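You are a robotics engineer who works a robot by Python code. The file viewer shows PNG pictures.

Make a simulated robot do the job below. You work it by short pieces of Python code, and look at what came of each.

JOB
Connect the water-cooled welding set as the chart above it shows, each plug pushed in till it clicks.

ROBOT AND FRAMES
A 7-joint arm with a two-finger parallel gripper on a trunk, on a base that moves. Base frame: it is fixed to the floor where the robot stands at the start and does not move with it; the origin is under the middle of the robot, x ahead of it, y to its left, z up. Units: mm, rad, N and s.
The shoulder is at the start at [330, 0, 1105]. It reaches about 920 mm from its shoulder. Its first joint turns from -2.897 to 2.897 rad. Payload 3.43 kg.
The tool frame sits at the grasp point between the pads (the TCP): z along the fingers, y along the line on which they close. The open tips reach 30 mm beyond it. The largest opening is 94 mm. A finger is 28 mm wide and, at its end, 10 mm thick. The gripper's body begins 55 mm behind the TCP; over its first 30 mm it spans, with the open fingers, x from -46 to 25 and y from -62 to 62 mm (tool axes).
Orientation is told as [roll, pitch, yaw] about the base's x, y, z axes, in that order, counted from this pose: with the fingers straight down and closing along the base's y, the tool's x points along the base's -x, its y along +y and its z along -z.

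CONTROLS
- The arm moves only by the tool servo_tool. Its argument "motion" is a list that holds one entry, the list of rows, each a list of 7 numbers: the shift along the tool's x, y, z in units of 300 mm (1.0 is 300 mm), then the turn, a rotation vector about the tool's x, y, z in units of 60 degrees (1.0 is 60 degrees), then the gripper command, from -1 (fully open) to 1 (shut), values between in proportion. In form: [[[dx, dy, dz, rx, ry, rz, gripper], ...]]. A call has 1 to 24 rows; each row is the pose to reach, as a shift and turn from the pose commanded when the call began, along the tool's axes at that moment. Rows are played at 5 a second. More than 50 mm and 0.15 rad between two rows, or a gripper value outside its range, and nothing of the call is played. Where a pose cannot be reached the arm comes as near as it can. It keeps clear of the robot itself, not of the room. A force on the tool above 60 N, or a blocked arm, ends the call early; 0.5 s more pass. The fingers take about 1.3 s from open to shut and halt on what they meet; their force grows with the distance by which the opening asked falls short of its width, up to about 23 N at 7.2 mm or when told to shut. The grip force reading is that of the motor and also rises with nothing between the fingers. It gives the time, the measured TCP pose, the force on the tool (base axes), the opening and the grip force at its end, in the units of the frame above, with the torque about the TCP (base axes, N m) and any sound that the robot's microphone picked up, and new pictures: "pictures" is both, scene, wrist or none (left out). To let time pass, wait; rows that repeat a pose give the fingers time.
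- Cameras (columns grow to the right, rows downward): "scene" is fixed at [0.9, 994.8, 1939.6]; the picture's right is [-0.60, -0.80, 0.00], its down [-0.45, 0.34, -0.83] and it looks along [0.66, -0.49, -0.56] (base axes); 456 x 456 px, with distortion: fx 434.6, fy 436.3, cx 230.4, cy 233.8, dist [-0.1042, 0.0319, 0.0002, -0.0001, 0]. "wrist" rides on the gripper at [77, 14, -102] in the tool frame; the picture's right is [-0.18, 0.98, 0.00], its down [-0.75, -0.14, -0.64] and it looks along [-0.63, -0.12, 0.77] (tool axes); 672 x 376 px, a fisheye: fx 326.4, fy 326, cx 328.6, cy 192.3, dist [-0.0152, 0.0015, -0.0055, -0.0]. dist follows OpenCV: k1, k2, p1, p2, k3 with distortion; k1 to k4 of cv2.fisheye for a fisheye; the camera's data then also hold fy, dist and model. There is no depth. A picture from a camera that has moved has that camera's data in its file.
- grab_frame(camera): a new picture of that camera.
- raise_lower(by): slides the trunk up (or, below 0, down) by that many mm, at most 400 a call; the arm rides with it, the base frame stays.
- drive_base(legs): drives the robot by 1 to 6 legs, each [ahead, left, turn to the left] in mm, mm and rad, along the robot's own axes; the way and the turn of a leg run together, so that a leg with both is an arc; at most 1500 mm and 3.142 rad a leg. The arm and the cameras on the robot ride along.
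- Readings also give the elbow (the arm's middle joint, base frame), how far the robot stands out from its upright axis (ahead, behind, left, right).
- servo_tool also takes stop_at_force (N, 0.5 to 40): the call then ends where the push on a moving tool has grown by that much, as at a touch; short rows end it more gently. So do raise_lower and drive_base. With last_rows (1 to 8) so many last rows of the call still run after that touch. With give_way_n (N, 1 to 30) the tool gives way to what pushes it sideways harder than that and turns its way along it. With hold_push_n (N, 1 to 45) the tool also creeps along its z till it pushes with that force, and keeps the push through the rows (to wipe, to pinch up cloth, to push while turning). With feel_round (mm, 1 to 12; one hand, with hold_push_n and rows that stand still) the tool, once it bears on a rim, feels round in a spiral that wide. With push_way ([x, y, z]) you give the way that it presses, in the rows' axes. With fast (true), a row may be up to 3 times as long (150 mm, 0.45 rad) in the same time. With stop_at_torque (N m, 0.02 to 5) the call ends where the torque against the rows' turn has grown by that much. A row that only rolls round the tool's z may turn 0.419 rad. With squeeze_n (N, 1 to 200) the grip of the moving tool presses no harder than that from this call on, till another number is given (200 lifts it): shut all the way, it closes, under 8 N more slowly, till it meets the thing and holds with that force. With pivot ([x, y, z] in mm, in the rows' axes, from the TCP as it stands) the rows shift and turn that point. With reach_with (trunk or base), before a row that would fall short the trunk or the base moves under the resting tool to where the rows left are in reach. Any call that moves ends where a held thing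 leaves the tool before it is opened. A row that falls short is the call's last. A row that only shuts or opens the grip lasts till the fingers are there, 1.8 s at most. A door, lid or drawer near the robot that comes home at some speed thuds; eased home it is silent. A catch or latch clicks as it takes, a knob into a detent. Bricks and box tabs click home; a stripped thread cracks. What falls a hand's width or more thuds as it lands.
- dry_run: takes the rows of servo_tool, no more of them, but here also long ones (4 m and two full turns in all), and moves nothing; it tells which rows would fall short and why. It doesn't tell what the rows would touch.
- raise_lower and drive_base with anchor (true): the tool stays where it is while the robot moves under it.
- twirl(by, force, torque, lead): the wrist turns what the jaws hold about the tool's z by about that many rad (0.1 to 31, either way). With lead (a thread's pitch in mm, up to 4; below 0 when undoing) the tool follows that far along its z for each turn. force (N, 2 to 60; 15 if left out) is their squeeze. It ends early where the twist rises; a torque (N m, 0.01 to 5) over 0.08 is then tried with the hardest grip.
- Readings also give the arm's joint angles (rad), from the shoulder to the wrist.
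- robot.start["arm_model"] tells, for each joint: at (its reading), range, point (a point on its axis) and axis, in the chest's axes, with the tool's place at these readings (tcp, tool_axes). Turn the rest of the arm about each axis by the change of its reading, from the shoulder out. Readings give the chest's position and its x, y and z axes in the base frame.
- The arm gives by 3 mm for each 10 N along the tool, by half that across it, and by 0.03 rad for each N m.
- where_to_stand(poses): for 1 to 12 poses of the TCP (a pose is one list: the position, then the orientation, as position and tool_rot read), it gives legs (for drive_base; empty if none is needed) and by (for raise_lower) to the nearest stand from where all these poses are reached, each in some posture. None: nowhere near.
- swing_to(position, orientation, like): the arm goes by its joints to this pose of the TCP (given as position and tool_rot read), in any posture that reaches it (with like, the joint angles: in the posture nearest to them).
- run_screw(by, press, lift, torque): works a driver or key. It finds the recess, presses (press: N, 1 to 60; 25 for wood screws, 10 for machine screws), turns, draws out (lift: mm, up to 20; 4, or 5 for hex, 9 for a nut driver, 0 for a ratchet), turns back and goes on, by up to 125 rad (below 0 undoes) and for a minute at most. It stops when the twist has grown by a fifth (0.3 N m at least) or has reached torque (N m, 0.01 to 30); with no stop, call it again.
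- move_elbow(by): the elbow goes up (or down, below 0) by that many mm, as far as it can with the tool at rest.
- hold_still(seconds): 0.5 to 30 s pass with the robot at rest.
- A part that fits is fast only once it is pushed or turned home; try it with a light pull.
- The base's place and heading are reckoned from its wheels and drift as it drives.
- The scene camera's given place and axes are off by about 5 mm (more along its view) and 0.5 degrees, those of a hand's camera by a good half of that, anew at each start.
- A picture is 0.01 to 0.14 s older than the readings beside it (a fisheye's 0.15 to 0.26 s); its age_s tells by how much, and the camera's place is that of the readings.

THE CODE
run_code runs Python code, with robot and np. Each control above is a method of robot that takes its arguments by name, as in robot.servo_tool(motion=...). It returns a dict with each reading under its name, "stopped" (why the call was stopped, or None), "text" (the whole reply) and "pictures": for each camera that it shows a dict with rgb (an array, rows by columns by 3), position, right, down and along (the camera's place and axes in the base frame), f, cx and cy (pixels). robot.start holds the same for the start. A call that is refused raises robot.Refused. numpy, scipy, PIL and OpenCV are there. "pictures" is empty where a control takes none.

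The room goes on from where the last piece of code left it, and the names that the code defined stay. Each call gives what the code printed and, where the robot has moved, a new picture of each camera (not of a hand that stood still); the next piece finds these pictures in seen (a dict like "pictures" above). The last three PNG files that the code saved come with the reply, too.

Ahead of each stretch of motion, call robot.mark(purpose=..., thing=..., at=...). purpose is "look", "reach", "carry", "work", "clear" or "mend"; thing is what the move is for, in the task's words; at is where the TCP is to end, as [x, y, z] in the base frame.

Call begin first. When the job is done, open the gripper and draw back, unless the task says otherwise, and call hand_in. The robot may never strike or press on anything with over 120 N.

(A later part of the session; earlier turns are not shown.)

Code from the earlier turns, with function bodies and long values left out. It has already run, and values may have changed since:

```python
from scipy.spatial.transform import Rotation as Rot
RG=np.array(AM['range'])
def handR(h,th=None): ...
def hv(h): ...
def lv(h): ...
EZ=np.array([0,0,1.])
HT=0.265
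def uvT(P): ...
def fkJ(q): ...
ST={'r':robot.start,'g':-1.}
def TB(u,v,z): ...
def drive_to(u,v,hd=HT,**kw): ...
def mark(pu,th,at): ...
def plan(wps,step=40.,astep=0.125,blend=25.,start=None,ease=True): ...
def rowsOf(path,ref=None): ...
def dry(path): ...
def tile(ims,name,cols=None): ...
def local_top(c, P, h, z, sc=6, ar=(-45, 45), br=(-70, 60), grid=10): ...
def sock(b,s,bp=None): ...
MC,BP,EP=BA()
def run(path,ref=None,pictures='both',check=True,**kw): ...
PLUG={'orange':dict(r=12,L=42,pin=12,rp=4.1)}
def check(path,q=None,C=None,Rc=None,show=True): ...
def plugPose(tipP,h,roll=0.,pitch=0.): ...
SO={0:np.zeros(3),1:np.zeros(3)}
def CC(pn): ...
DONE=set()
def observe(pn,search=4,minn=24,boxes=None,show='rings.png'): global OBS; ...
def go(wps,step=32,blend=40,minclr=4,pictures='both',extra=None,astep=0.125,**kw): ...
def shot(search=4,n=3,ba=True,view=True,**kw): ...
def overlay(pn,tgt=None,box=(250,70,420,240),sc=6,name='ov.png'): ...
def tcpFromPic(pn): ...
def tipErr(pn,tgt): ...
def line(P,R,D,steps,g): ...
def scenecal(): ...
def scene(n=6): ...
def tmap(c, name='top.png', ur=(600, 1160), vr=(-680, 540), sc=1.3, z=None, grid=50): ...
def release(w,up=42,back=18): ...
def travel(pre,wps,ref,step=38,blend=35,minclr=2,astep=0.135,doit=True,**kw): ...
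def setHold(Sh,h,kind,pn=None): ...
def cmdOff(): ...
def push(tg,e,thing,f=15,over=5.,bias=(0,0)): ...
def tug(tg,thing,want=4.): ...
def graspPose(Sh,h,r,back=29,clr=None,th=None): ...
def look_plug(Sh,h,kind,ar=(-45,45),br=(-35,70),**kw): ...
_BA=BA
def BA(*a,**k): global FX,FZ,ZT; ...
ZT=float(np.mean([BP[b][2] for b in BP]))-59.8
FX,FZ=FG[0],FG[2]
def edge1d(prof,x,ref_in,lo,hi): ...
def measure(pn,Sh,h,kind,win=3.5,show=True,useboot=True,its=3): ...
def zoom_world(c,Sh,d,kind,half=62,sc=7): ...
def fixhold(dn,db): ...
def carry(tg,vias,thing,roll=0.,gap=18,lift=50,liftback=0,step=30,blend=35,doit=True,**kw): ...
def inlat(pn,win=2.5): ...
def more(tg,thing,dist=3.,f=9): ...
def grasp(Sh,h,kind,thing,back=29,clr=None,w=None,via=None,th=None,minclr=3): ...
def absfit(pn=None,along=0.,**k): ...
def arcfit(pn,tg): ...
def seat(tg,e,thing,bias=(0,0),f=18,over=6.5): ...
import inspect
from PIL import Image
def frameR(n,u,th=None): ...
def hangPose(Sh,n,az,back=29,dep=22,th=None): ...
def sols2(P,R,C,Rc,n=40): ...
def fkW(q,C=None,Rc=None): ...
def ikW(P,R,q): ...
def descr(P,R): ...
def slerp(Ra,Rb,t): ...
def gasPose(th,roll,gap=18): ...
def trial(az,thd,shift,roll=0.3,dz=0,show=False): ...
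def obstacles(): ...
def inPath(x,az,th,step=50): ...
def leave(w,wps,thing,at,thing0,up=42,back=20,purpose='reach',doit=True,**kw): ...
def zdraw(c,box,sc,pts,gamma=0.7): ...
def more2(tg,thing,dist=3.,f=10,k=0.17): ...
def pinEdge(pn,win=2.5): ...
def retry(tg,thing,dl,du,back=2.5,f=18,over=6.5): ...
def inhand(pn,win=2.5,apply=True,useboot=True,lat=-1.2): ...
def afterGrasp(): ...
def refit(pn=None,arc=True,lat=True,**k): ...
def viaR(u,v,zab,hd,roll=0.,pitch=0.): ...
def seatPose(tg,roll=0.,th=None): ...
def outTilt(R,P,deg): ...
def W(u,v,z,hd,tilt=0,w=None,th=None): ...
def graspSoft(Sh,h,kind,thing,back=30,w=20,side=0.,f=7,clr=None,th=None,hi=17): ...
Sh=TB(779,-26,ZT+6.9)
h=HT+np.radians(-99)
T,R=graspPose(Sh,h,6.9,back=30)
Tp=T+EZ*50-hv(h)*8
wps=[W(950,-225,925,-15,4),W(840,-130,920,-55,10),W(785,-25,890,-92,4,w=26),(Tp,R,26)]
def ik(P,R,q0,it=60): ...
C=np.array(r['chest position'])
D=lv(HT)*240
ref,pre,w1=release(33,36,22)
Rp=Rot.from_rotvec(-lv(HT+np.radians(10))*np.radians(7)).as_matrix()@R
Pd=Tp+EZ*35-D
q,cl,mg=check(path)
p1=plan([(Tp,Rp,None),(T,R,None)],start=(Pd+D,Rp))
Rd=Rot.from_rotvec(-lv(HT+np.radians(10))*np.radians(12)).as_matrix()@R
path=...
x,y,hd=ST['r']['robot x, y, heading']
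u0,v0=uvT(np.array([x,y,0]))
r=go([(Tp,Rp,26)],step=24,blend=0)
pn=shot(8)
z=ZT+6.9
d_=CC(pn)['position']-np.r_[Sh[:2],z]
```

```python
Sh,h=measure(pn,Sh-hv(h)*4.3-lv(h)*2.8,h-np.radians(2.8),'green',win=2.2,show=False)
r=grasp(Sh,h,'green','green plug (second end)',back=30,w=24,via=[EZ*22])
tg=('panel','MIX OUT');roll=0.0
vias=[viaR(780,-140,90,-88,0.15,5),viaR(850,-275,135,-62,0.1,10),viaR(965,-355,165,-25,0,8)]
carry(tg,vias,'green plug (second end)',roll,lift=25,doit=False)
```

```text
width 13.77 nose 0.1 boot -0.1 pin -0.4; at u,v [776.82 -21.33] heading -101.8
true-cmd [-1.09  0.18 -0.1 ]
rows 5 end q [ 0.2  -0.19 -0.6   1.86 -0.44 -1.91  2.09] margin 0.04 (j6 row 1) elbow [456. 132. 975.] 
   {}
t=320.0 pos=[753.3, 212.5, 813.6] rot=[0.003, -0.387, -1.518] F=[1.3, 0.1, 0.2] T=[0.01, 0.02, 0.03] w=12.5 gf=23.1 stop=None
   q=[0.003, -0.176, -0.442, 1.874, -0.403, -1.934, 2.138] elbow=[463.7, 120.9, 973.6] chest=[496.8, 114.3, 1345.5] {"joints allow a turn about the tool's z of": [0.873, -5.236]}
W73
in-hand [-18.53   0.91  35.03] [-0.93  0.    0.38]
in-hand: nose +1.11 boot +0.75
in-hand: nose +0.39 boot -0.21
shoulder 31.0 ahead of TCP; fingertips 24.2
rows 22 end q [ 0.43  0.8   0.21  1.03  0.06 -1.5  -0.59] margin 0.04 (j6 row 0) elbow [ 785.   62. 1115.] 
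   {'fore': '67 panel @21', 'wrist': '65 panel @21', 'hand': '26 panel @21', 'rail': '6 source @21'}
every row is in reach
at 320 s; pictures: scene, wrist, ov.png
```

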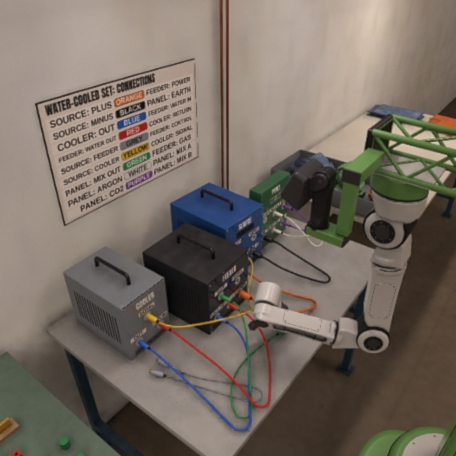

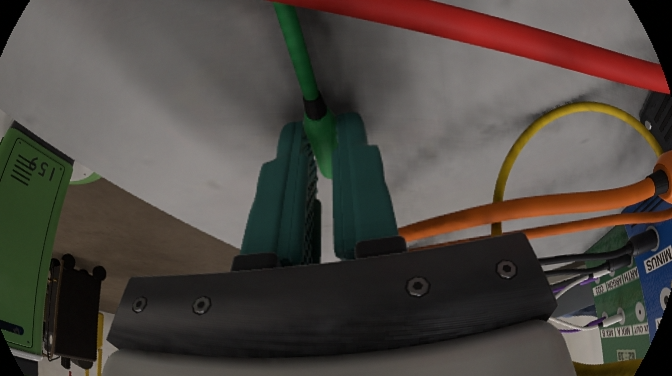

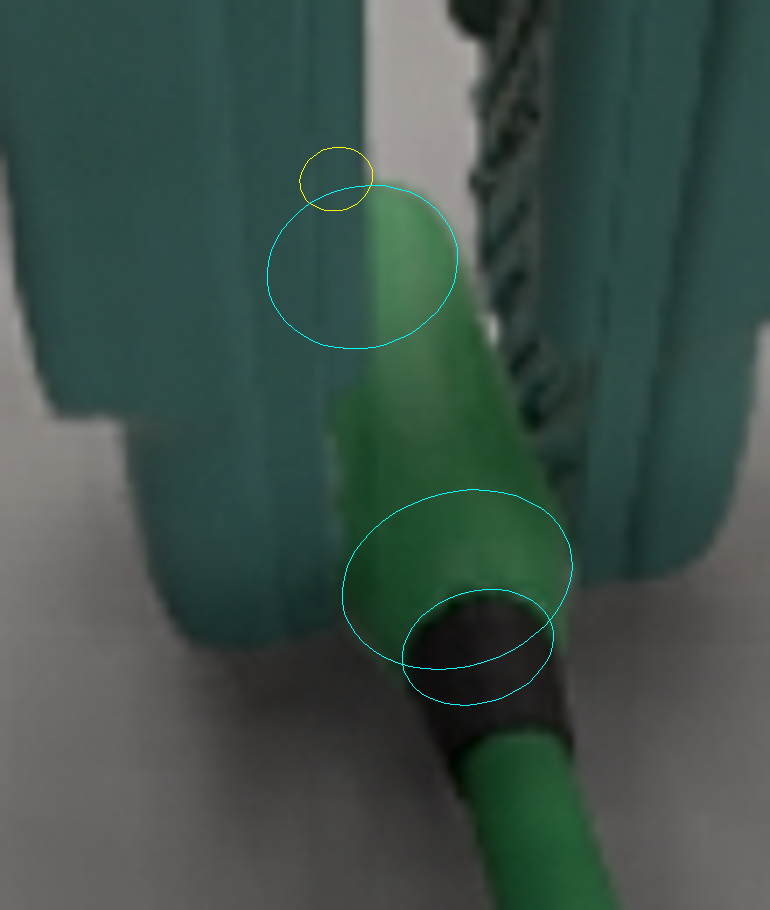

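```python
P,R=ST['cmd'];hs=BP['panel'][3]
mark('carry','green plug (second end)',plugPose(sock(*tg),hs,roll)[0])
r=go([(P+EZ*22+hv(h)*6,outTilt(R,P,3),None),vias[0],vias[1],viaR(900,-315,150,-46,0.06,10)],step=24,blend=30)
c=scene();Image.fromarray(c['rgb'].astype(np.uint8)).crop((130,240,350,450)).resize((1210,1155),Image.BICUBIC).save('crop.png')
```

```text
rows 16 end q [ 0.12 -0.01  0.32  2.13 -0.14 -1.58  0.35] margin 0.07 (j6 row 0) elbow [529. 108. 974.] 
   {}
t=323.8 pos=[910.2, -47.4, 948.4] rot=[0.072, -0.559, -0.572] F=[1.4, -0.4, -0.2] T=[0.01, -0.02, 0.01] w=12.7 gf=22.5 stop=None
   q=[0.141, -0.014, 0.3, 2.131, -0.143, -1.573, 0.354] elbow=[527.7, 107.2, 974.3] chest=[496.8, 114.3, 1345.5] {"joints allow a turn about the tool's z of": [2.618, -3.316]}
at 324 s; pictures: scene, wrist, crop.png
```

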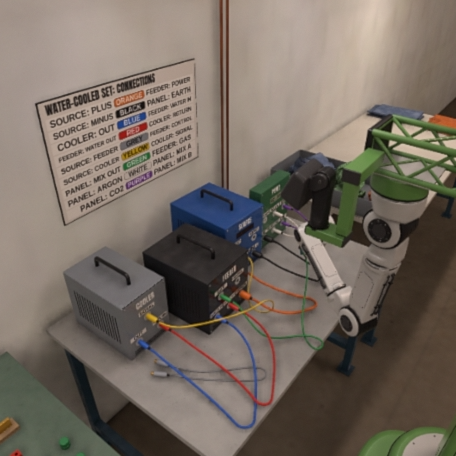

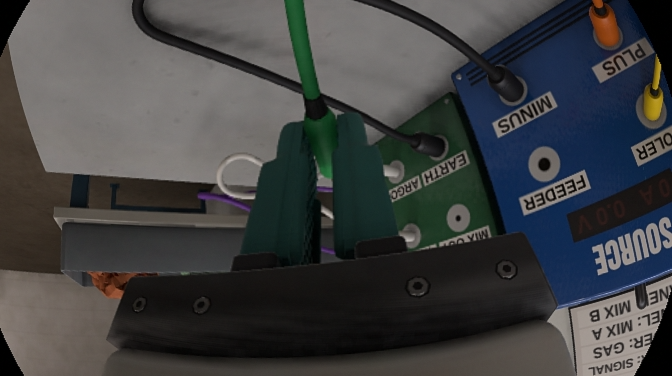

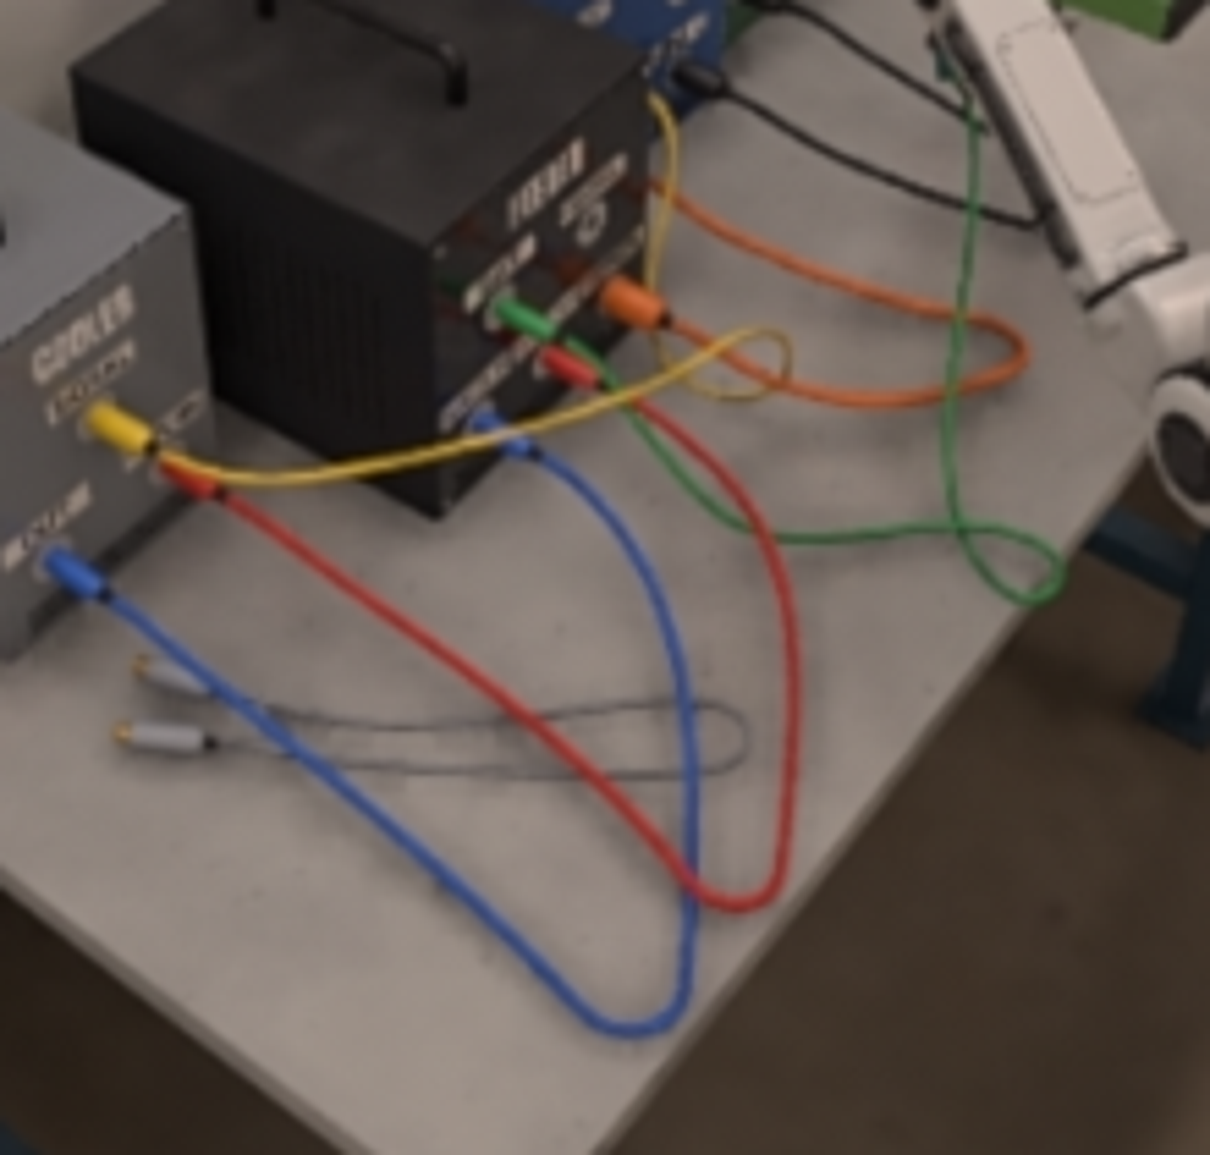

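```python
P,R=ST['cmd'];Tq,Rq=plugPose(sock(*tg)-hv(hs)*18,hs,roll)
path=plan([vias[2],(Tq-hv(hs)*45+EZ*4,slerp(vias[2][1],Rq,0.9),None),(Tq,Rq,None)],step=22,blend=25,start=(P,R));check(path)
k=int(np.argmax([np.linalg.norm(p[0]-Tq)<70 for p in path]));print(k,len(path))
r=run(path[:k+1],(P,R),pictures=None)
if np.linalg.norm(r['contact_force'])<5: r=run(path[k+1:],ST['cmd'],stop_at_force=7)
pn=shot(8,minn=18,show=None);a=inhand(pn)-ST['ih0'];print('slip',a);overlay(pn,tg,(270,80,395,235),6);tipErr(pn,tg)
c=scene();Image.fromarray(c['rgb'].astype(np.uint8)).crop((130,200,390,450)).resize((1170,1125),Image.BICUBIC).save('crop.png')
```

```text
rows 12 end q [ 0.44  0.72  0.22  1.19  0.08 -1.58 -0.61] margin 0.33 (j6 row 7) elbow [ 765.   63. 1091.] 
   {'hand': '53 source @11', 'rail': '16 source @11'}
7 12
t=325.8 pos=[1052.4, -95.1, 960.2] rot=[-0.012, -0.432, 0.134] F=[-0.3, 0.1, -0.7] T=[0.04, 0.0, -0.01] w=12.7 gf=22.5 stop=None
   q=[0.396, 0.51, 0.284, 1.571, 0.063, -1.677, -0.501] elbow=[706.0, 78.0, 1037.5] chest=[496.8, 114.3, 1345.5] {"joints allow a turn about the tool's z of": [4.538, -2.793]}
t=329.1 pos=[1121.9, -87.9, 955.4] rot=[0.004, -0.384, 0.279] F=[-0.5, -0.1, -0.9] T=[0.0, 0.0, -0.01] w=12.7 gf=22.8 stop=None
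   q=[0.45, 0.714, 0.206, 1.196, 0.089, -1.587, -0.609] elbow=[764.2, 61.6, 1090.1] chest=[496.9, 114.2, 1345.5] {"joints allow a turn about the tool's z of": [4.189, -2.618]}
   source FEEDER off [-3.1 -1.4] r 16.29 n 72 rms 0.07
cost 107.3 mount [ 0.83 -0.77  3.84] [0.04 0.23 0.17] sd [0.17 0.73 0.45] finger [ 12.97 -13.78  28.01   1.03  -0.96] last stand [1.5  0.17 0.07]
   cooler [981.15 605.83 841.77   0.29  50.03   0.    79.64] 16.59 deg sd [4.09 1.37 0.87] 0.44
   feeder [930.83 308.85 841.84   0.3   74.82  50.14  79.74] 17.43 deg sd [2.09 1.6  0.84] 0.41
   source [1109.83   98.86  841.45    0.23   60.2    60.15   79.83] 13.05 deg sd [0.98 0.88 0.85] 0.47
   panel [1203.47 -143.11  841.55    0.28   74.95   75.     89.8 ] 16.00 deg sd [1.59 1.03 0.85] 0.41
   [] {'W72': [-0.0, -0.0, -0.04, 0.0, 0.0, -0.0], 'W74': [1.33, -1.29, 0.39, -0.01, -0.04, -0.08]}
W74
in-hand: nose +0.16 boot -0.54
slip [-0.23 -0.33]
tip (along,left,up) [-19.64   0.19  -1.1 ] axis err yaw -0.04 pitch 0.01 deg
at 329 s; pictures: scene, wrist, w.png, ov.png, crop.png
```

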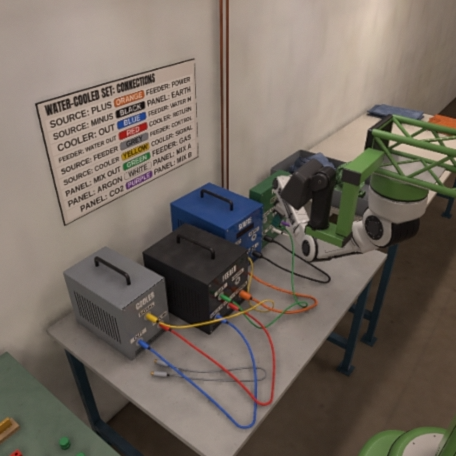

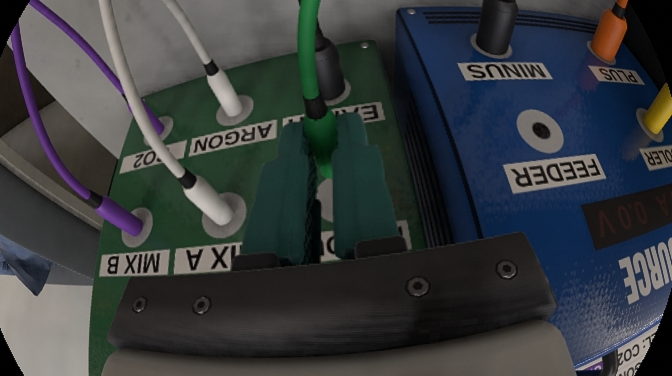

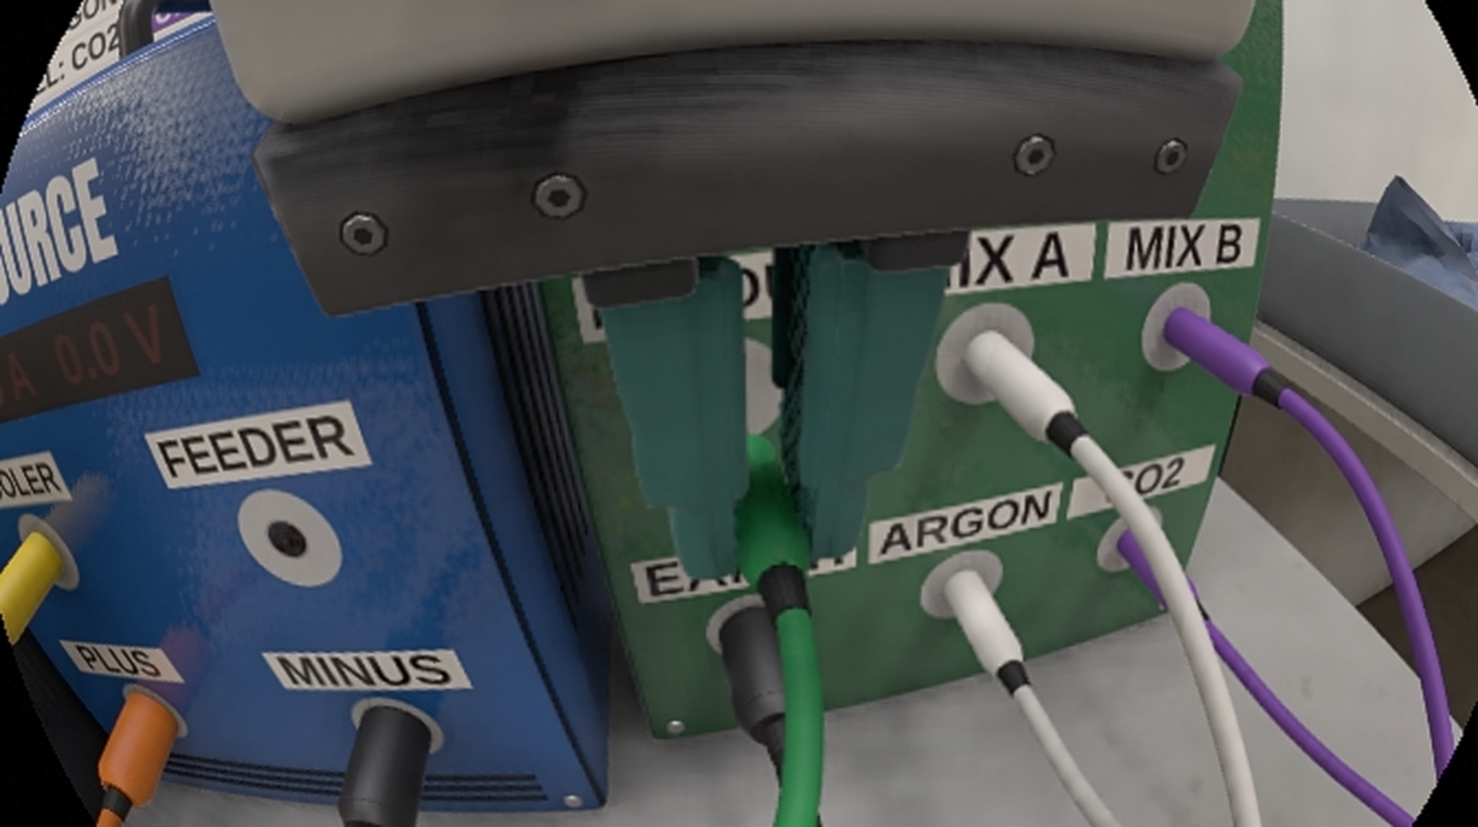

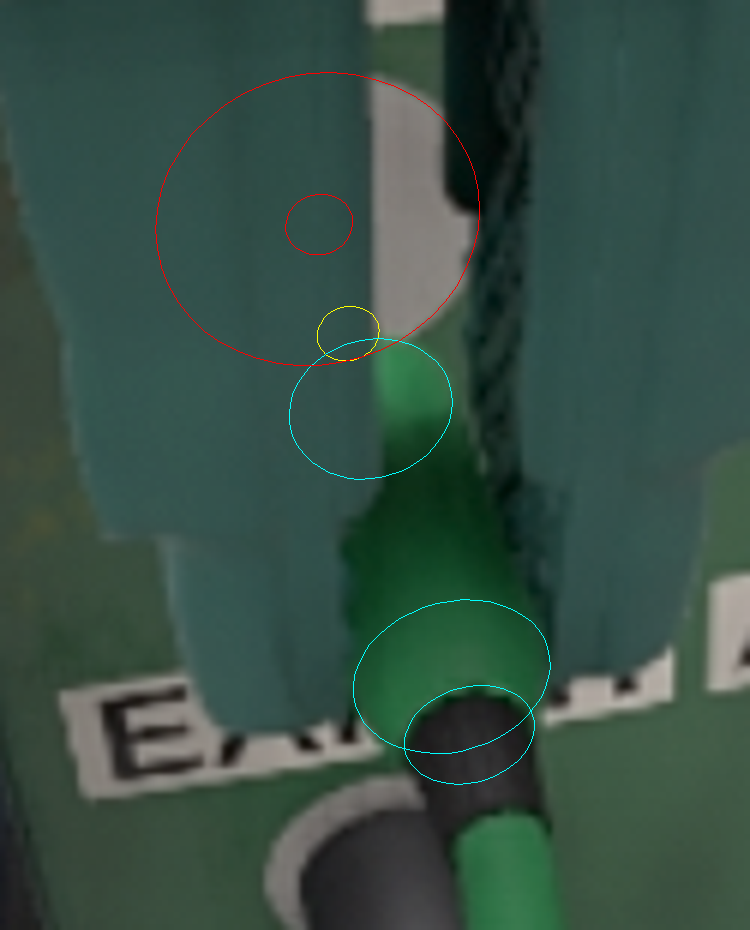

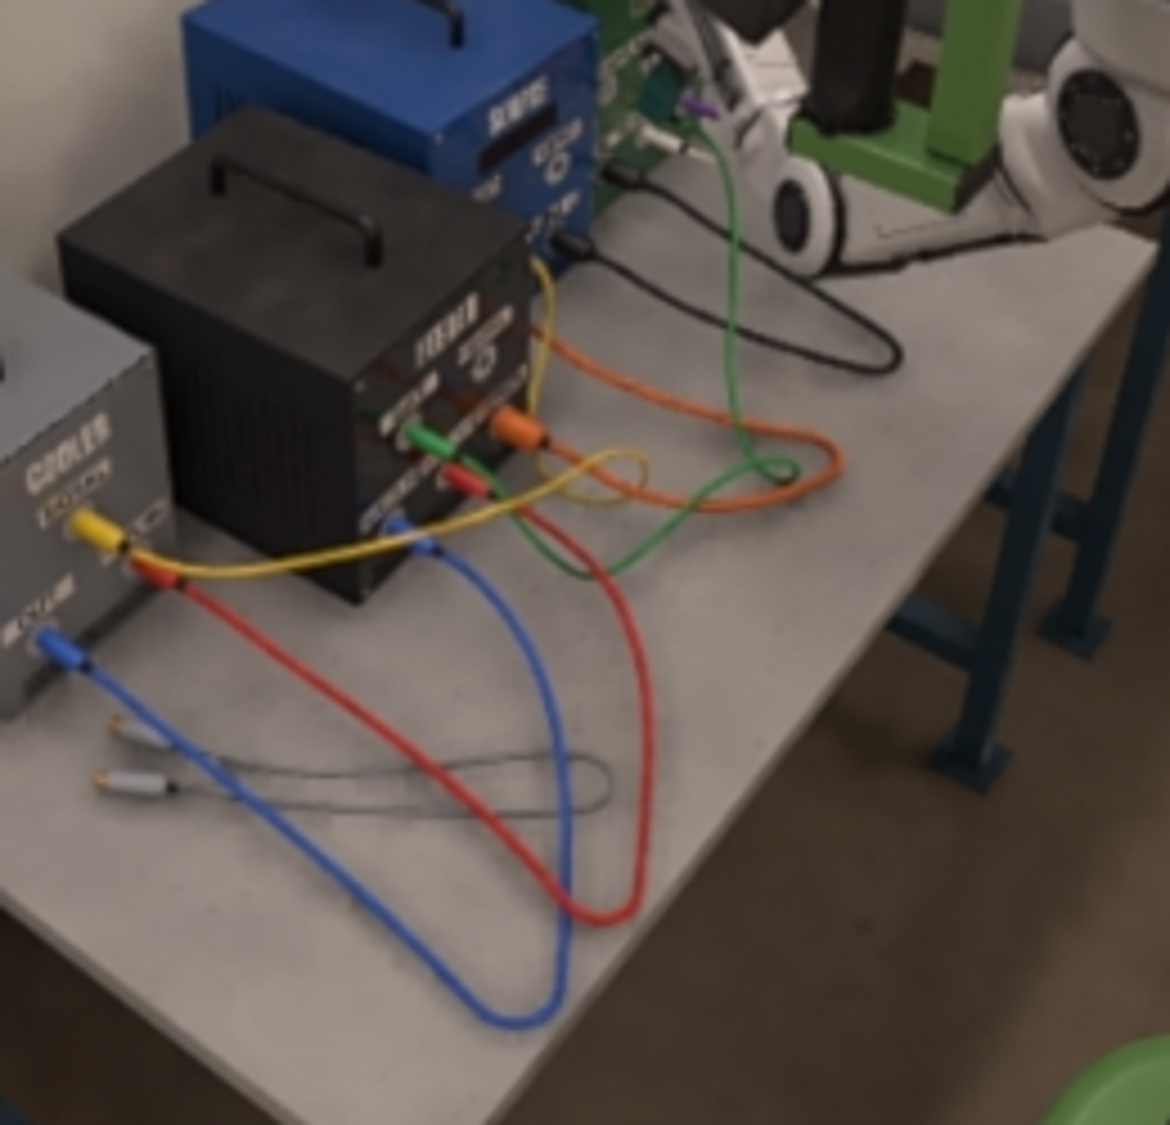

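```python
src=inspect.getsource(_BA).replace('def BA(','def _BA(').replace("x_scale='jac'","x_scale=XS(len(x0),o1,ns)").replace('max_nfev=12,ftol=1e-4','max_nfev=15,ftol=1e-5')
def XS(n,o1,ns): return np.r_[[1,1,1,.003,.003,.003],[1,1,1,.003,1,1,1]*4,[1]*5,[3,3,.004]*ns,[1,1,1,.002,.002,.002]*((n-o1)//6)]
exec(src)
D0=set(DONE);DONE-= {('panel','MIX A'),('panel','MIX B'),('panel','ARGON')}
observe(pn,4,minn=30);DONE|=D0
BA()
print(inhand(pn)-ST['ih0']);overlay(pn,tg,(270,80,395,235),6);tipErr(pn,tg);arcfit(pn,tg)
```

```text
source FEEDER off [-0.2 -0.1] r 16.14 n 72 rms 0.07
   panel ARGON off [ 0.7 -0.2] r 15.95 n 62 rms 0.16
   panel MIX A off [ 1.  -0.2] r 16.06 n 55 rms 0.09
   panel MIX B off [ 0.9 -0.1] r 15.90 n 54 rms 0.10
cost 101.9 mount [ 0.86 -0.73  3.85] [0.04 0.22 0.17] sd [0.17 0.72 0.45] finger [ 12.93 -13.82  27.99   1.03  -0.96] last stand [-0.86  0.93  0.14]
   cooler [978.42 606.62 841.8    0.29  50.03   0.    79.63] 16.66 deg sd [1.43 0.82 0.87] 0.20
   feeder [928.47 309.6  841.87   0.31  74.81  50.14  79.74] 17.51 deg sd [0.92 0.77 0.84] 0.13
   source [1107.74   99.83  841.48    0.23   60.2    60.15   79.83] 13.14 deg sd [0.68 0.65 0.85] 0.26
   panel [1201.69 -142.03  841.58    0.28   74.95   74.99   89.79] 16.08 deg sd [0.66 0.6  0.85] 0.12
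   [] {'W72': [-0.12, -0.16, -0.05, 0.0, 0.0, -0.01], 'W74': [0.14, 0.15, 0.07, -0.02, 0.0, -0.0]}
in-hand: nose +0.16 boot -0.54
[-0.23 -0.33]
tip (along,left,up) [-18.9    0.57  -1.51] axis err yaw -0.04 pitch -0.04 deg
arc: ring seen right 0.09 up -0.02 (n 22, -64..60 deg, rms 0.07)
at 329 s; pictures: rings.png, ov.png
```

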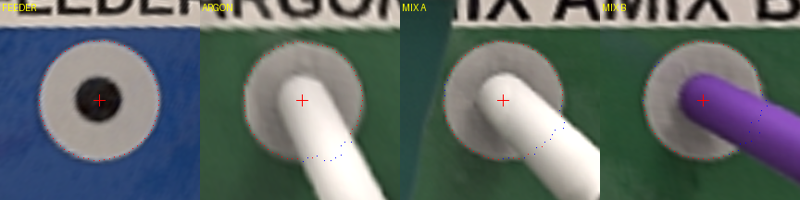

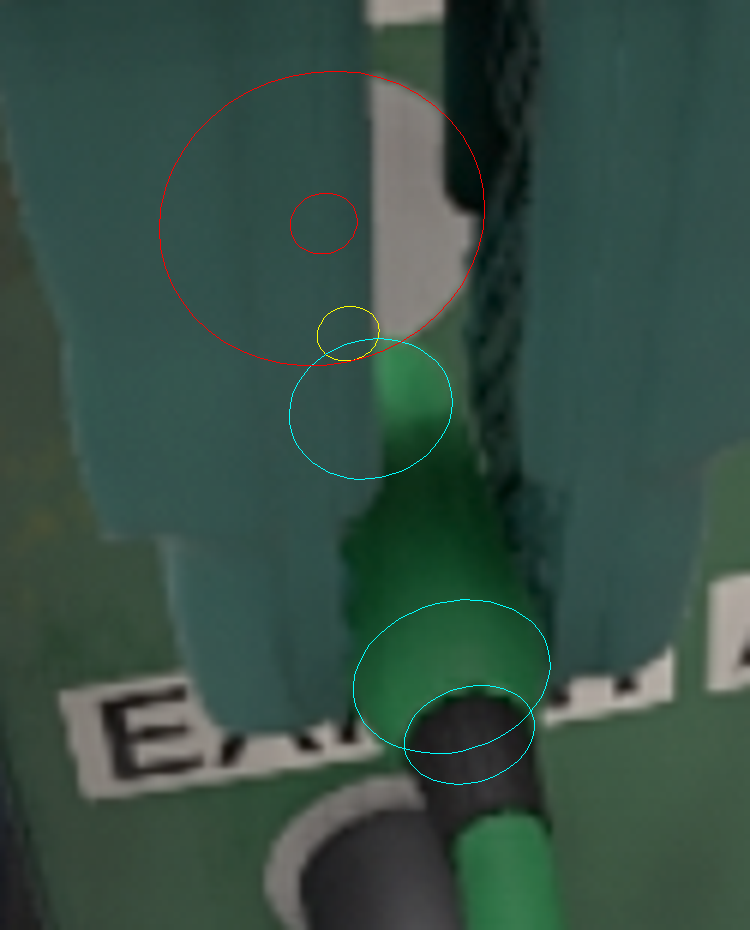

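```python
e=refit()
F=seat(tg,e,'green plug')
c=scene();tmap(c,'top.png',ur=(620,1120),vr=(20,520),sc=2.2)
```

```text
in-hand: nose +0.16 boot -0.54
in-hand: nose +0.24 boot -0.42
tip (along,left,up) [-19.04   0.57  -1.65] axis err yaw -0.05 pitch 0.05 deg
arc: ring seen right 0.09 up -0.02 (n 22, -64..60 deg, rms 0.07)
-> e [-19.04   0.66  -1.63]
t=332.5 pos=[1152.3, -79.8, 957.5] rot=[0.004, -0.373, 0.282] F=[-3.6, -0.8, -0.3] T=[-0.02, 0.06, -0.05] w=12.7 gf=23.1 stop=stopped in row 13: the force on the tool changed by as much as was asked; the commanded pose now lies on the row's line, as far along as the tool got
   q=[0.454, 0.806, 0.171, 1.026, 0.084, -1.513, -0.583] elbow=[785.5, 62.7, 1113.4] chest=[497.1, 114.2, 1345.5] {"joints allow a turn about the tool's z of": [4.014, -2.793], 'heard': 'snap', 'stopped in row 13': "the force on the tool changed by as much as was asked; the commanded pose now lies on the row's line, as far along as the tool got"}
depth 12.4 of 12.0; force along -3.7 left 0.2 up -0.3; heard snap
t=333.2 pos=[1151.9, -79.7, 957.1] rot=[0.0, -0.386, 0.281] F=[2.8, -0.5, -1.7] T=[-0.04, -0.02, -0.08] w=12.7 gf=22.9 stop=None
   q=[0.452, 0.796, 0.175, 1.044, 0.086, -1.51, -0.583] elbow=[781.5, 57.5, 1111.4] chest=[496.1, 114.0, 1345.6] {"joints allow a turn about the tool's z of": [4.014, -2.793]}
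pull: force along socket 2.6 N, moved -0.4 of 2.7 None
at 333 s; pictures: scene, wrist, top.png
```

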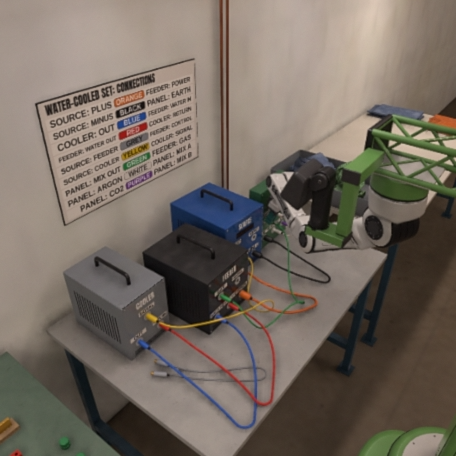

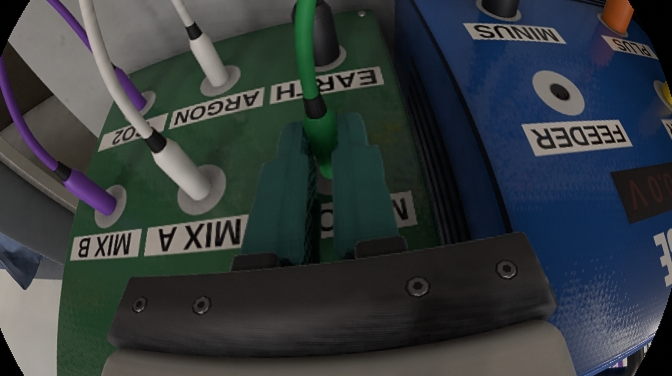

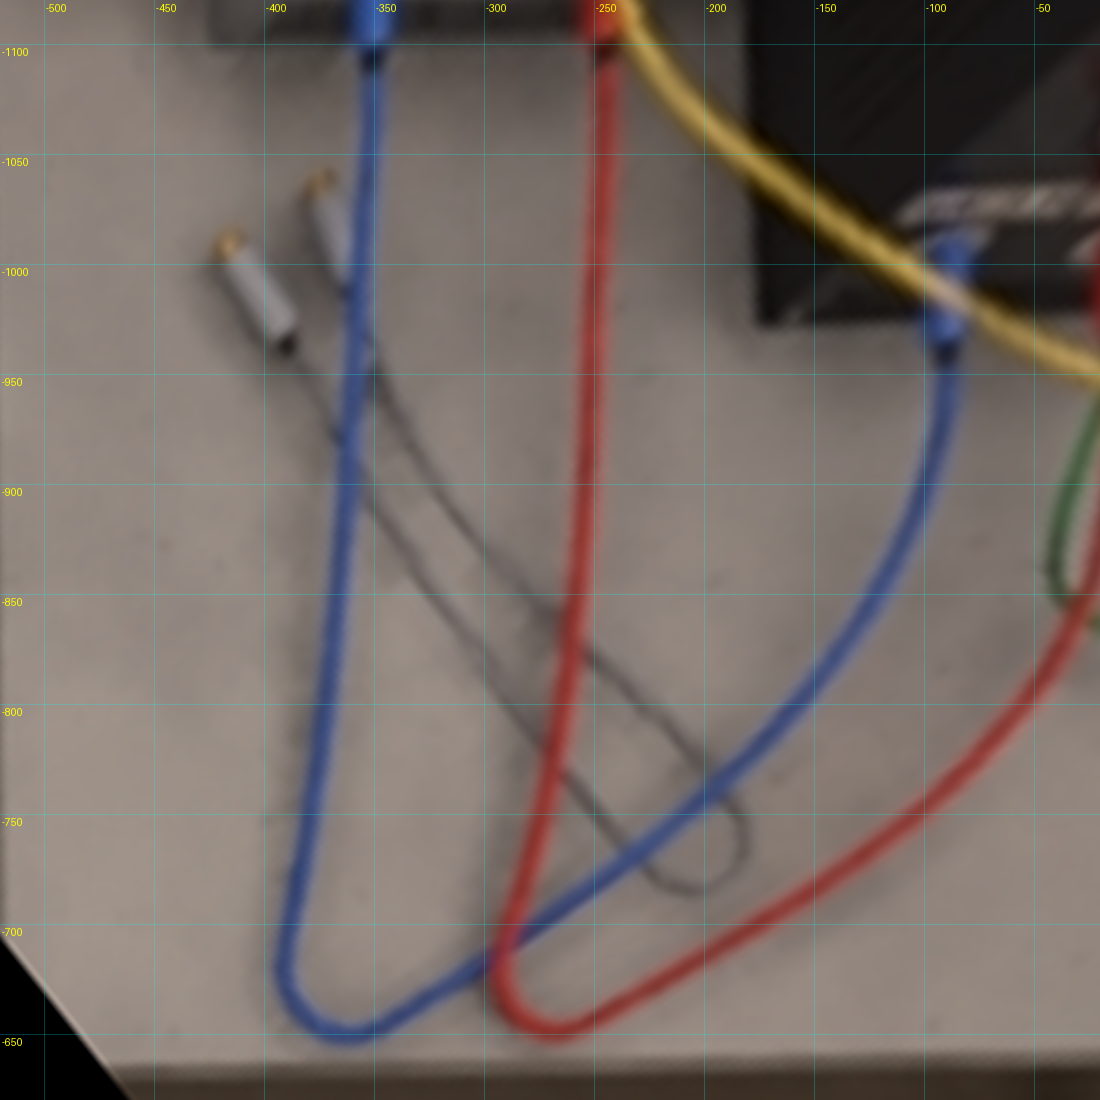

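```python
tmap(c,'top.png',ur=(660,820),vr=(110,300),sc=5,z=ZT+2.5,grid=20)
U=TB(721,189,ZT+2.3);hU=HT+np.radians(-53);thU=np.radians(8)
def pinchPose(U,h,th,clr=0.8):
    # the cable lies under the middle of the fingertips' lower half
    R=handR(h,th);T=np.r_[U[:2],0]-hv(h)*(FZ*np.sin(th)-3)+EZ*(ZT+clr+FZ*np.cos(th)+FX*np.sin(th));return T,R
T,R=pinchPose(U,hU,thU);Tp=T+EZ*48-hv(hU)*12;Rp=handR(hU,np.radians(14))
wps=[W(975,-290,1005,-5,6),W(880,-110,985,-20,8),W(790,70,930,-40,2,w=20),(Tp,Rp,20)]
p=leave(23,wps,'grey lead',T,'green plug',up=36,back=18,doit=False)
q,_,_=check(p,show=False)
def Pw(u,v,zab,hd,th=8): return (TB(u,v,T[2]+zab),handR(HT+np.radians(hd),np.radians(th)),None)
pull=[Pw(712,175,30,-50),Pw(695,110,55,-30),Pw(700,0,60,-12),Pw(708,-150,70,-3),Pw(712,-300,45,0),Pw(712,-380,2,0)]
p2=plan([(T,R,None)]+pull,step=30,blend=25,start=(Tp,Rp));check(p2,q=q)
full=p+p2;idx=np.unique(np.linspace(0,len(full)-1,24).round().astype(int));print(robot.dry_run(motion=[rowsOf([full[i] for i in idx],ST['cmd'])])['text'])
```

```text
rows 22 end q [-0.34 -0.15 -0.72  2.01 -0.35 -1.98  1.88] margin 0.03 (j6 row 21) elbow [458. 117. 975.] 
   {'fore': '68 panel @0', 'wrist': '66 panel @0', 'hand': '27 panel @0', 'rail': '7 source @0'}
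every row is in reach
rows 23 end q [-0.78 -0.44  1.37  1.83  0.5  -1.59 -0.48] margin 0.08 (j6 row 0) elbow [ 454.  -36. 1007.] 
   {}
every row is in reach
at 333 s; pictures: scene, wrist, top.png
```

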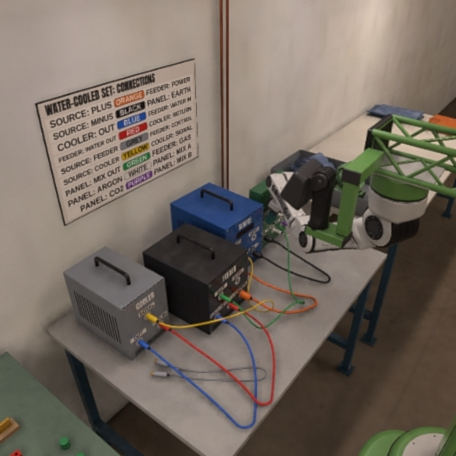

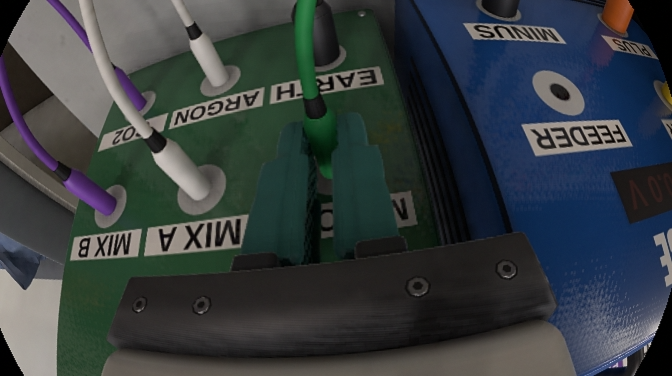

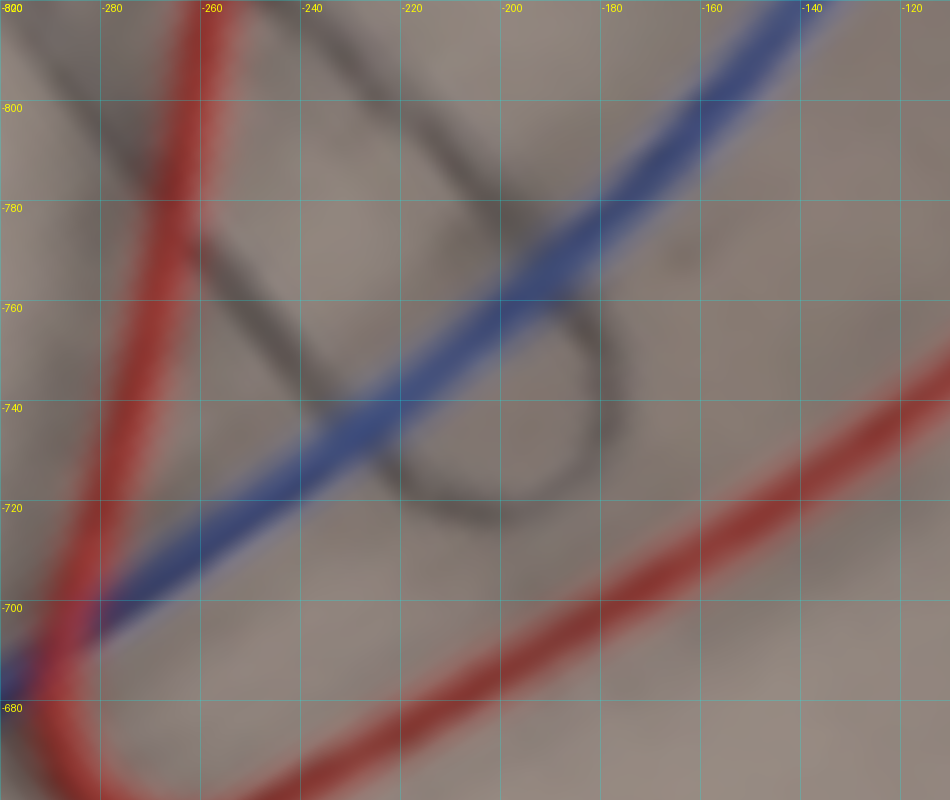

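```python
print(PLUG)
print([ (uvT(w[0]).round(),w[2]) for w in wps], uvT(T), uvT(Tp))
```

```text
{'orange': {'r': 12.5, 'L': 42.5, 'pin': 15, 'rp': 4.1, 'rb': 5.7}, 'blue': {'r': 8.1, 'L': 42.3, 'pin': 12.2, 'rp': 3.6, 'rb': 5.2}, 'red': {'r': 8.1, 'L': 42.3, 'pin': 12.2, 'rp': 3.6, 'rb': 5.2}, 'green': {'r': 6.9, 'L': 42.3, 'pin': 12, 'rp': 2.8, 'rb': 4.4}, 'yellow': {'r': 8.7, 'L': 42.3, 'pin': 9.5, 'rp': 5.2, 'rb': 3.9, 'usepin': True}, 'white': {'r': 6.9, 'L': 42.3, 'pin': 12, 'rp': 2.8, 'rb': 4.4}, 'purple': {'r': 6.9, 'L': 42.3, 'pin': 12, 'rp': 2.8, 'rb': 4.4}, 'black': {'r': 12.5, 'L': 42.5, 'pin': 15, 'rp': 4.1, 'rb': 8.8}}
[(array([ 975., -290.]), None), (array([ 880., -110.]), None), (array([790.,  70.]), 20), (array([713., 199.]), 20)] [720.46 189.72] [713.24 199.3 ]
at 333 s; pictures: none, as the robot has not moved
```

```python
c=scene(8)
tmap(c,'top.png',ur=(620,1160),vr=(-480,520),sc=1.4,z=ZT+3,grid=50)
from PIL import Image
Image.fromarray(c['rgb']).resize((1368,1368),Image.LANCZOS).save('sc.png')
```

```text
at 333 s; pictures: top.png, sc.png
```

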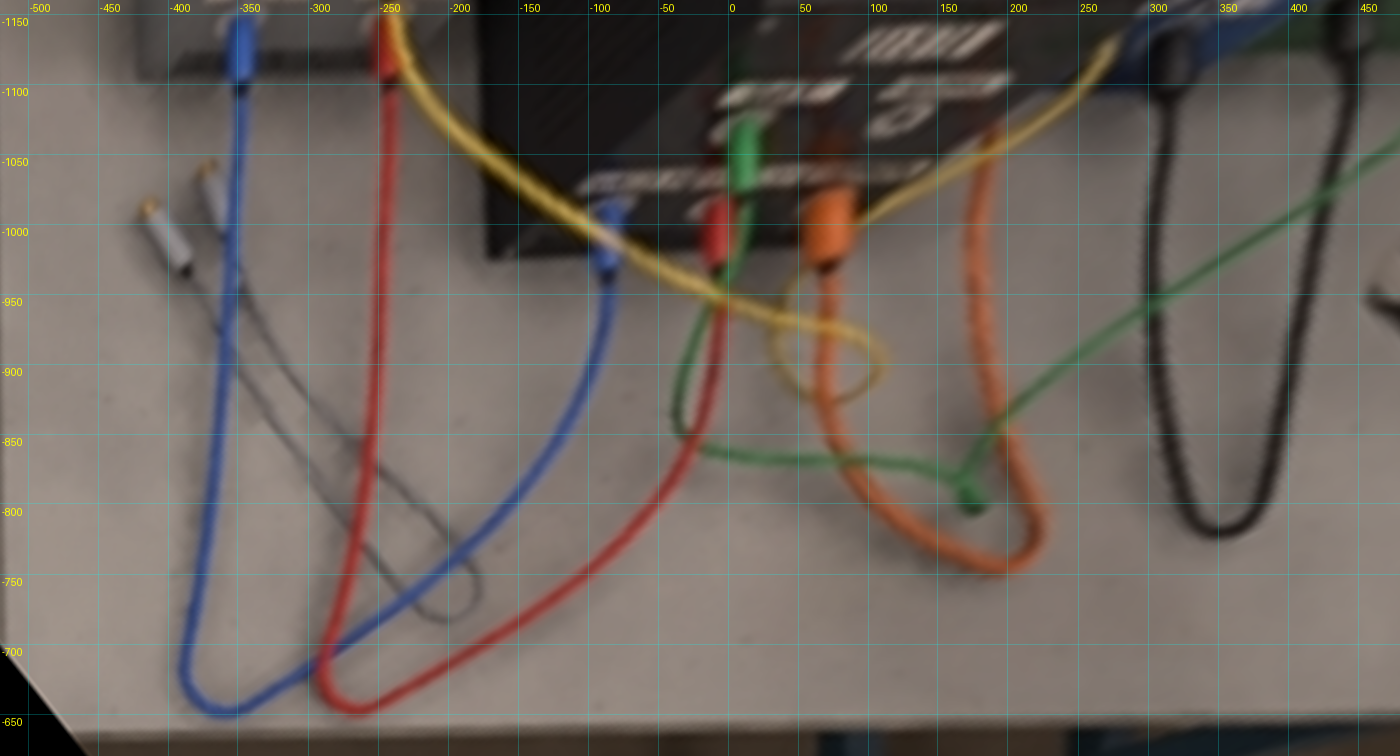

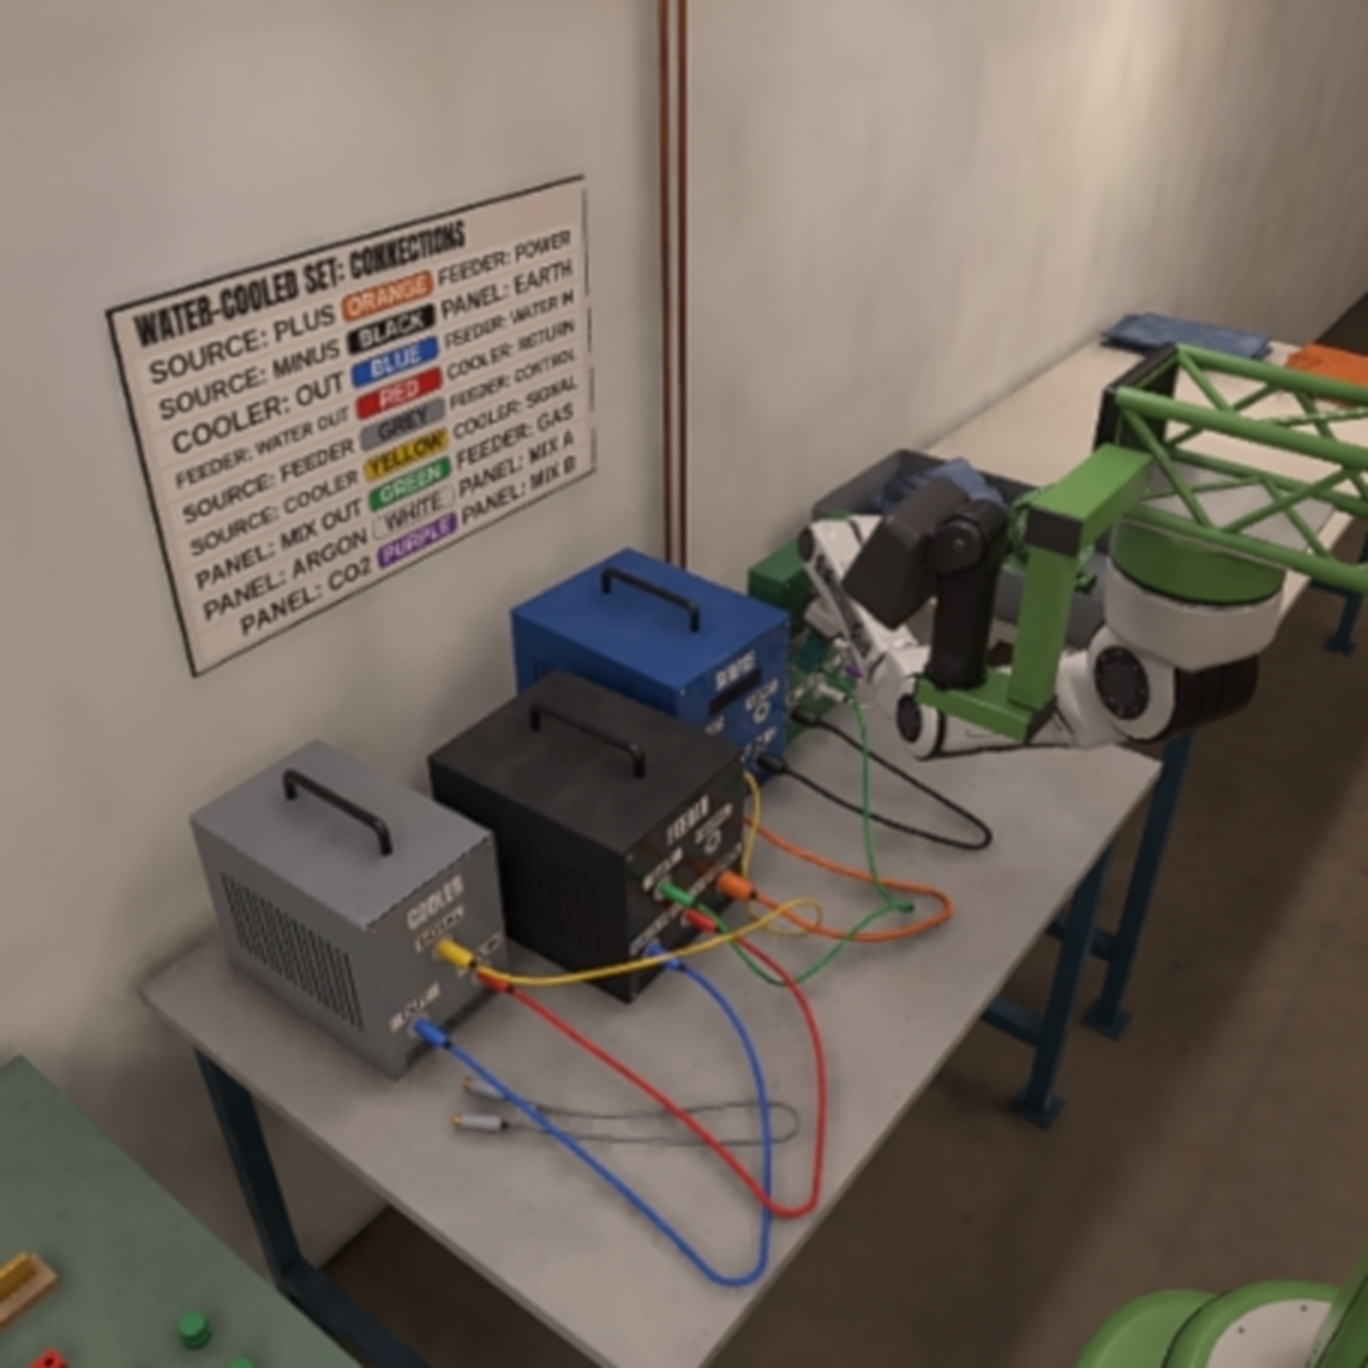

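```python
r=leave(23,wps,'grey lead',T,'green plug',up=36,back=18)
print(r['stopped'],r['contact_force'])
pn=shot(3,ba=False)
tile([local_top(CC(pn),U,hU,ZT+2.3,7,(-60,60),(-60,70),5)],'pl.png')
d_=CC(pn)['position']-U;print('cam right %.1f back %.1f up %.1f'%(-d_@lv(hU),-d_@hv(hU),d_[2]))
```

```text
rows 22 end q [-0.34 -0.15 -0.72  2.01 -0.35 -1.98  1.88] margin 0.03 (j6 row 21) elbow [458. 117. 975.] 
   {'fore': '68 panel @0', 'wrist': '66 panel @0', 'hand': '27 panel @0', 'rail': '7 source @0'}
t=334.9 pos=[1115.9, -75.5, 994.4] rot=[-0.006, -0.402, 0.262] F=[0.8, -0.8, -0.3] T=[-0.02, 0.0, -0.01] w=22.9 gf=0.1 stop=None
   q=[0.414, 0.7, 0.216, 1.34, 0.073, -1.686, -0.56] elbow=[758.0, 71.4, 1084.8] chest=[495.9, 113.9, 1345.7] {"joints allow a turn about the tool's z of": [4.189, -3.316]}
t=339.1 pos=[641.2, 379.7, 854.0] rot=[0.006, -0.255, -0.667] F=[0.1, -0.4, 0.2] T=[-0.01, 0.01, 0.0] w=19.5 gf=0.1 stop=None
   q=[-0.367, -0.152, -0.693, 1.993, -0.358, -1.957, 1.885] elbow=[457.6, 119.0, 975.0] chest=[496.3, 113.8, 1344.5] {"joints allow a turn about the tool's z of": [1.92, -4.887]}
None [0.1, -0.4, 0.2]
W75
cam right -18.9 back 107.0 up 145.7
at 339 s; pictures: scene, wrist, w.png, pl.png
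```

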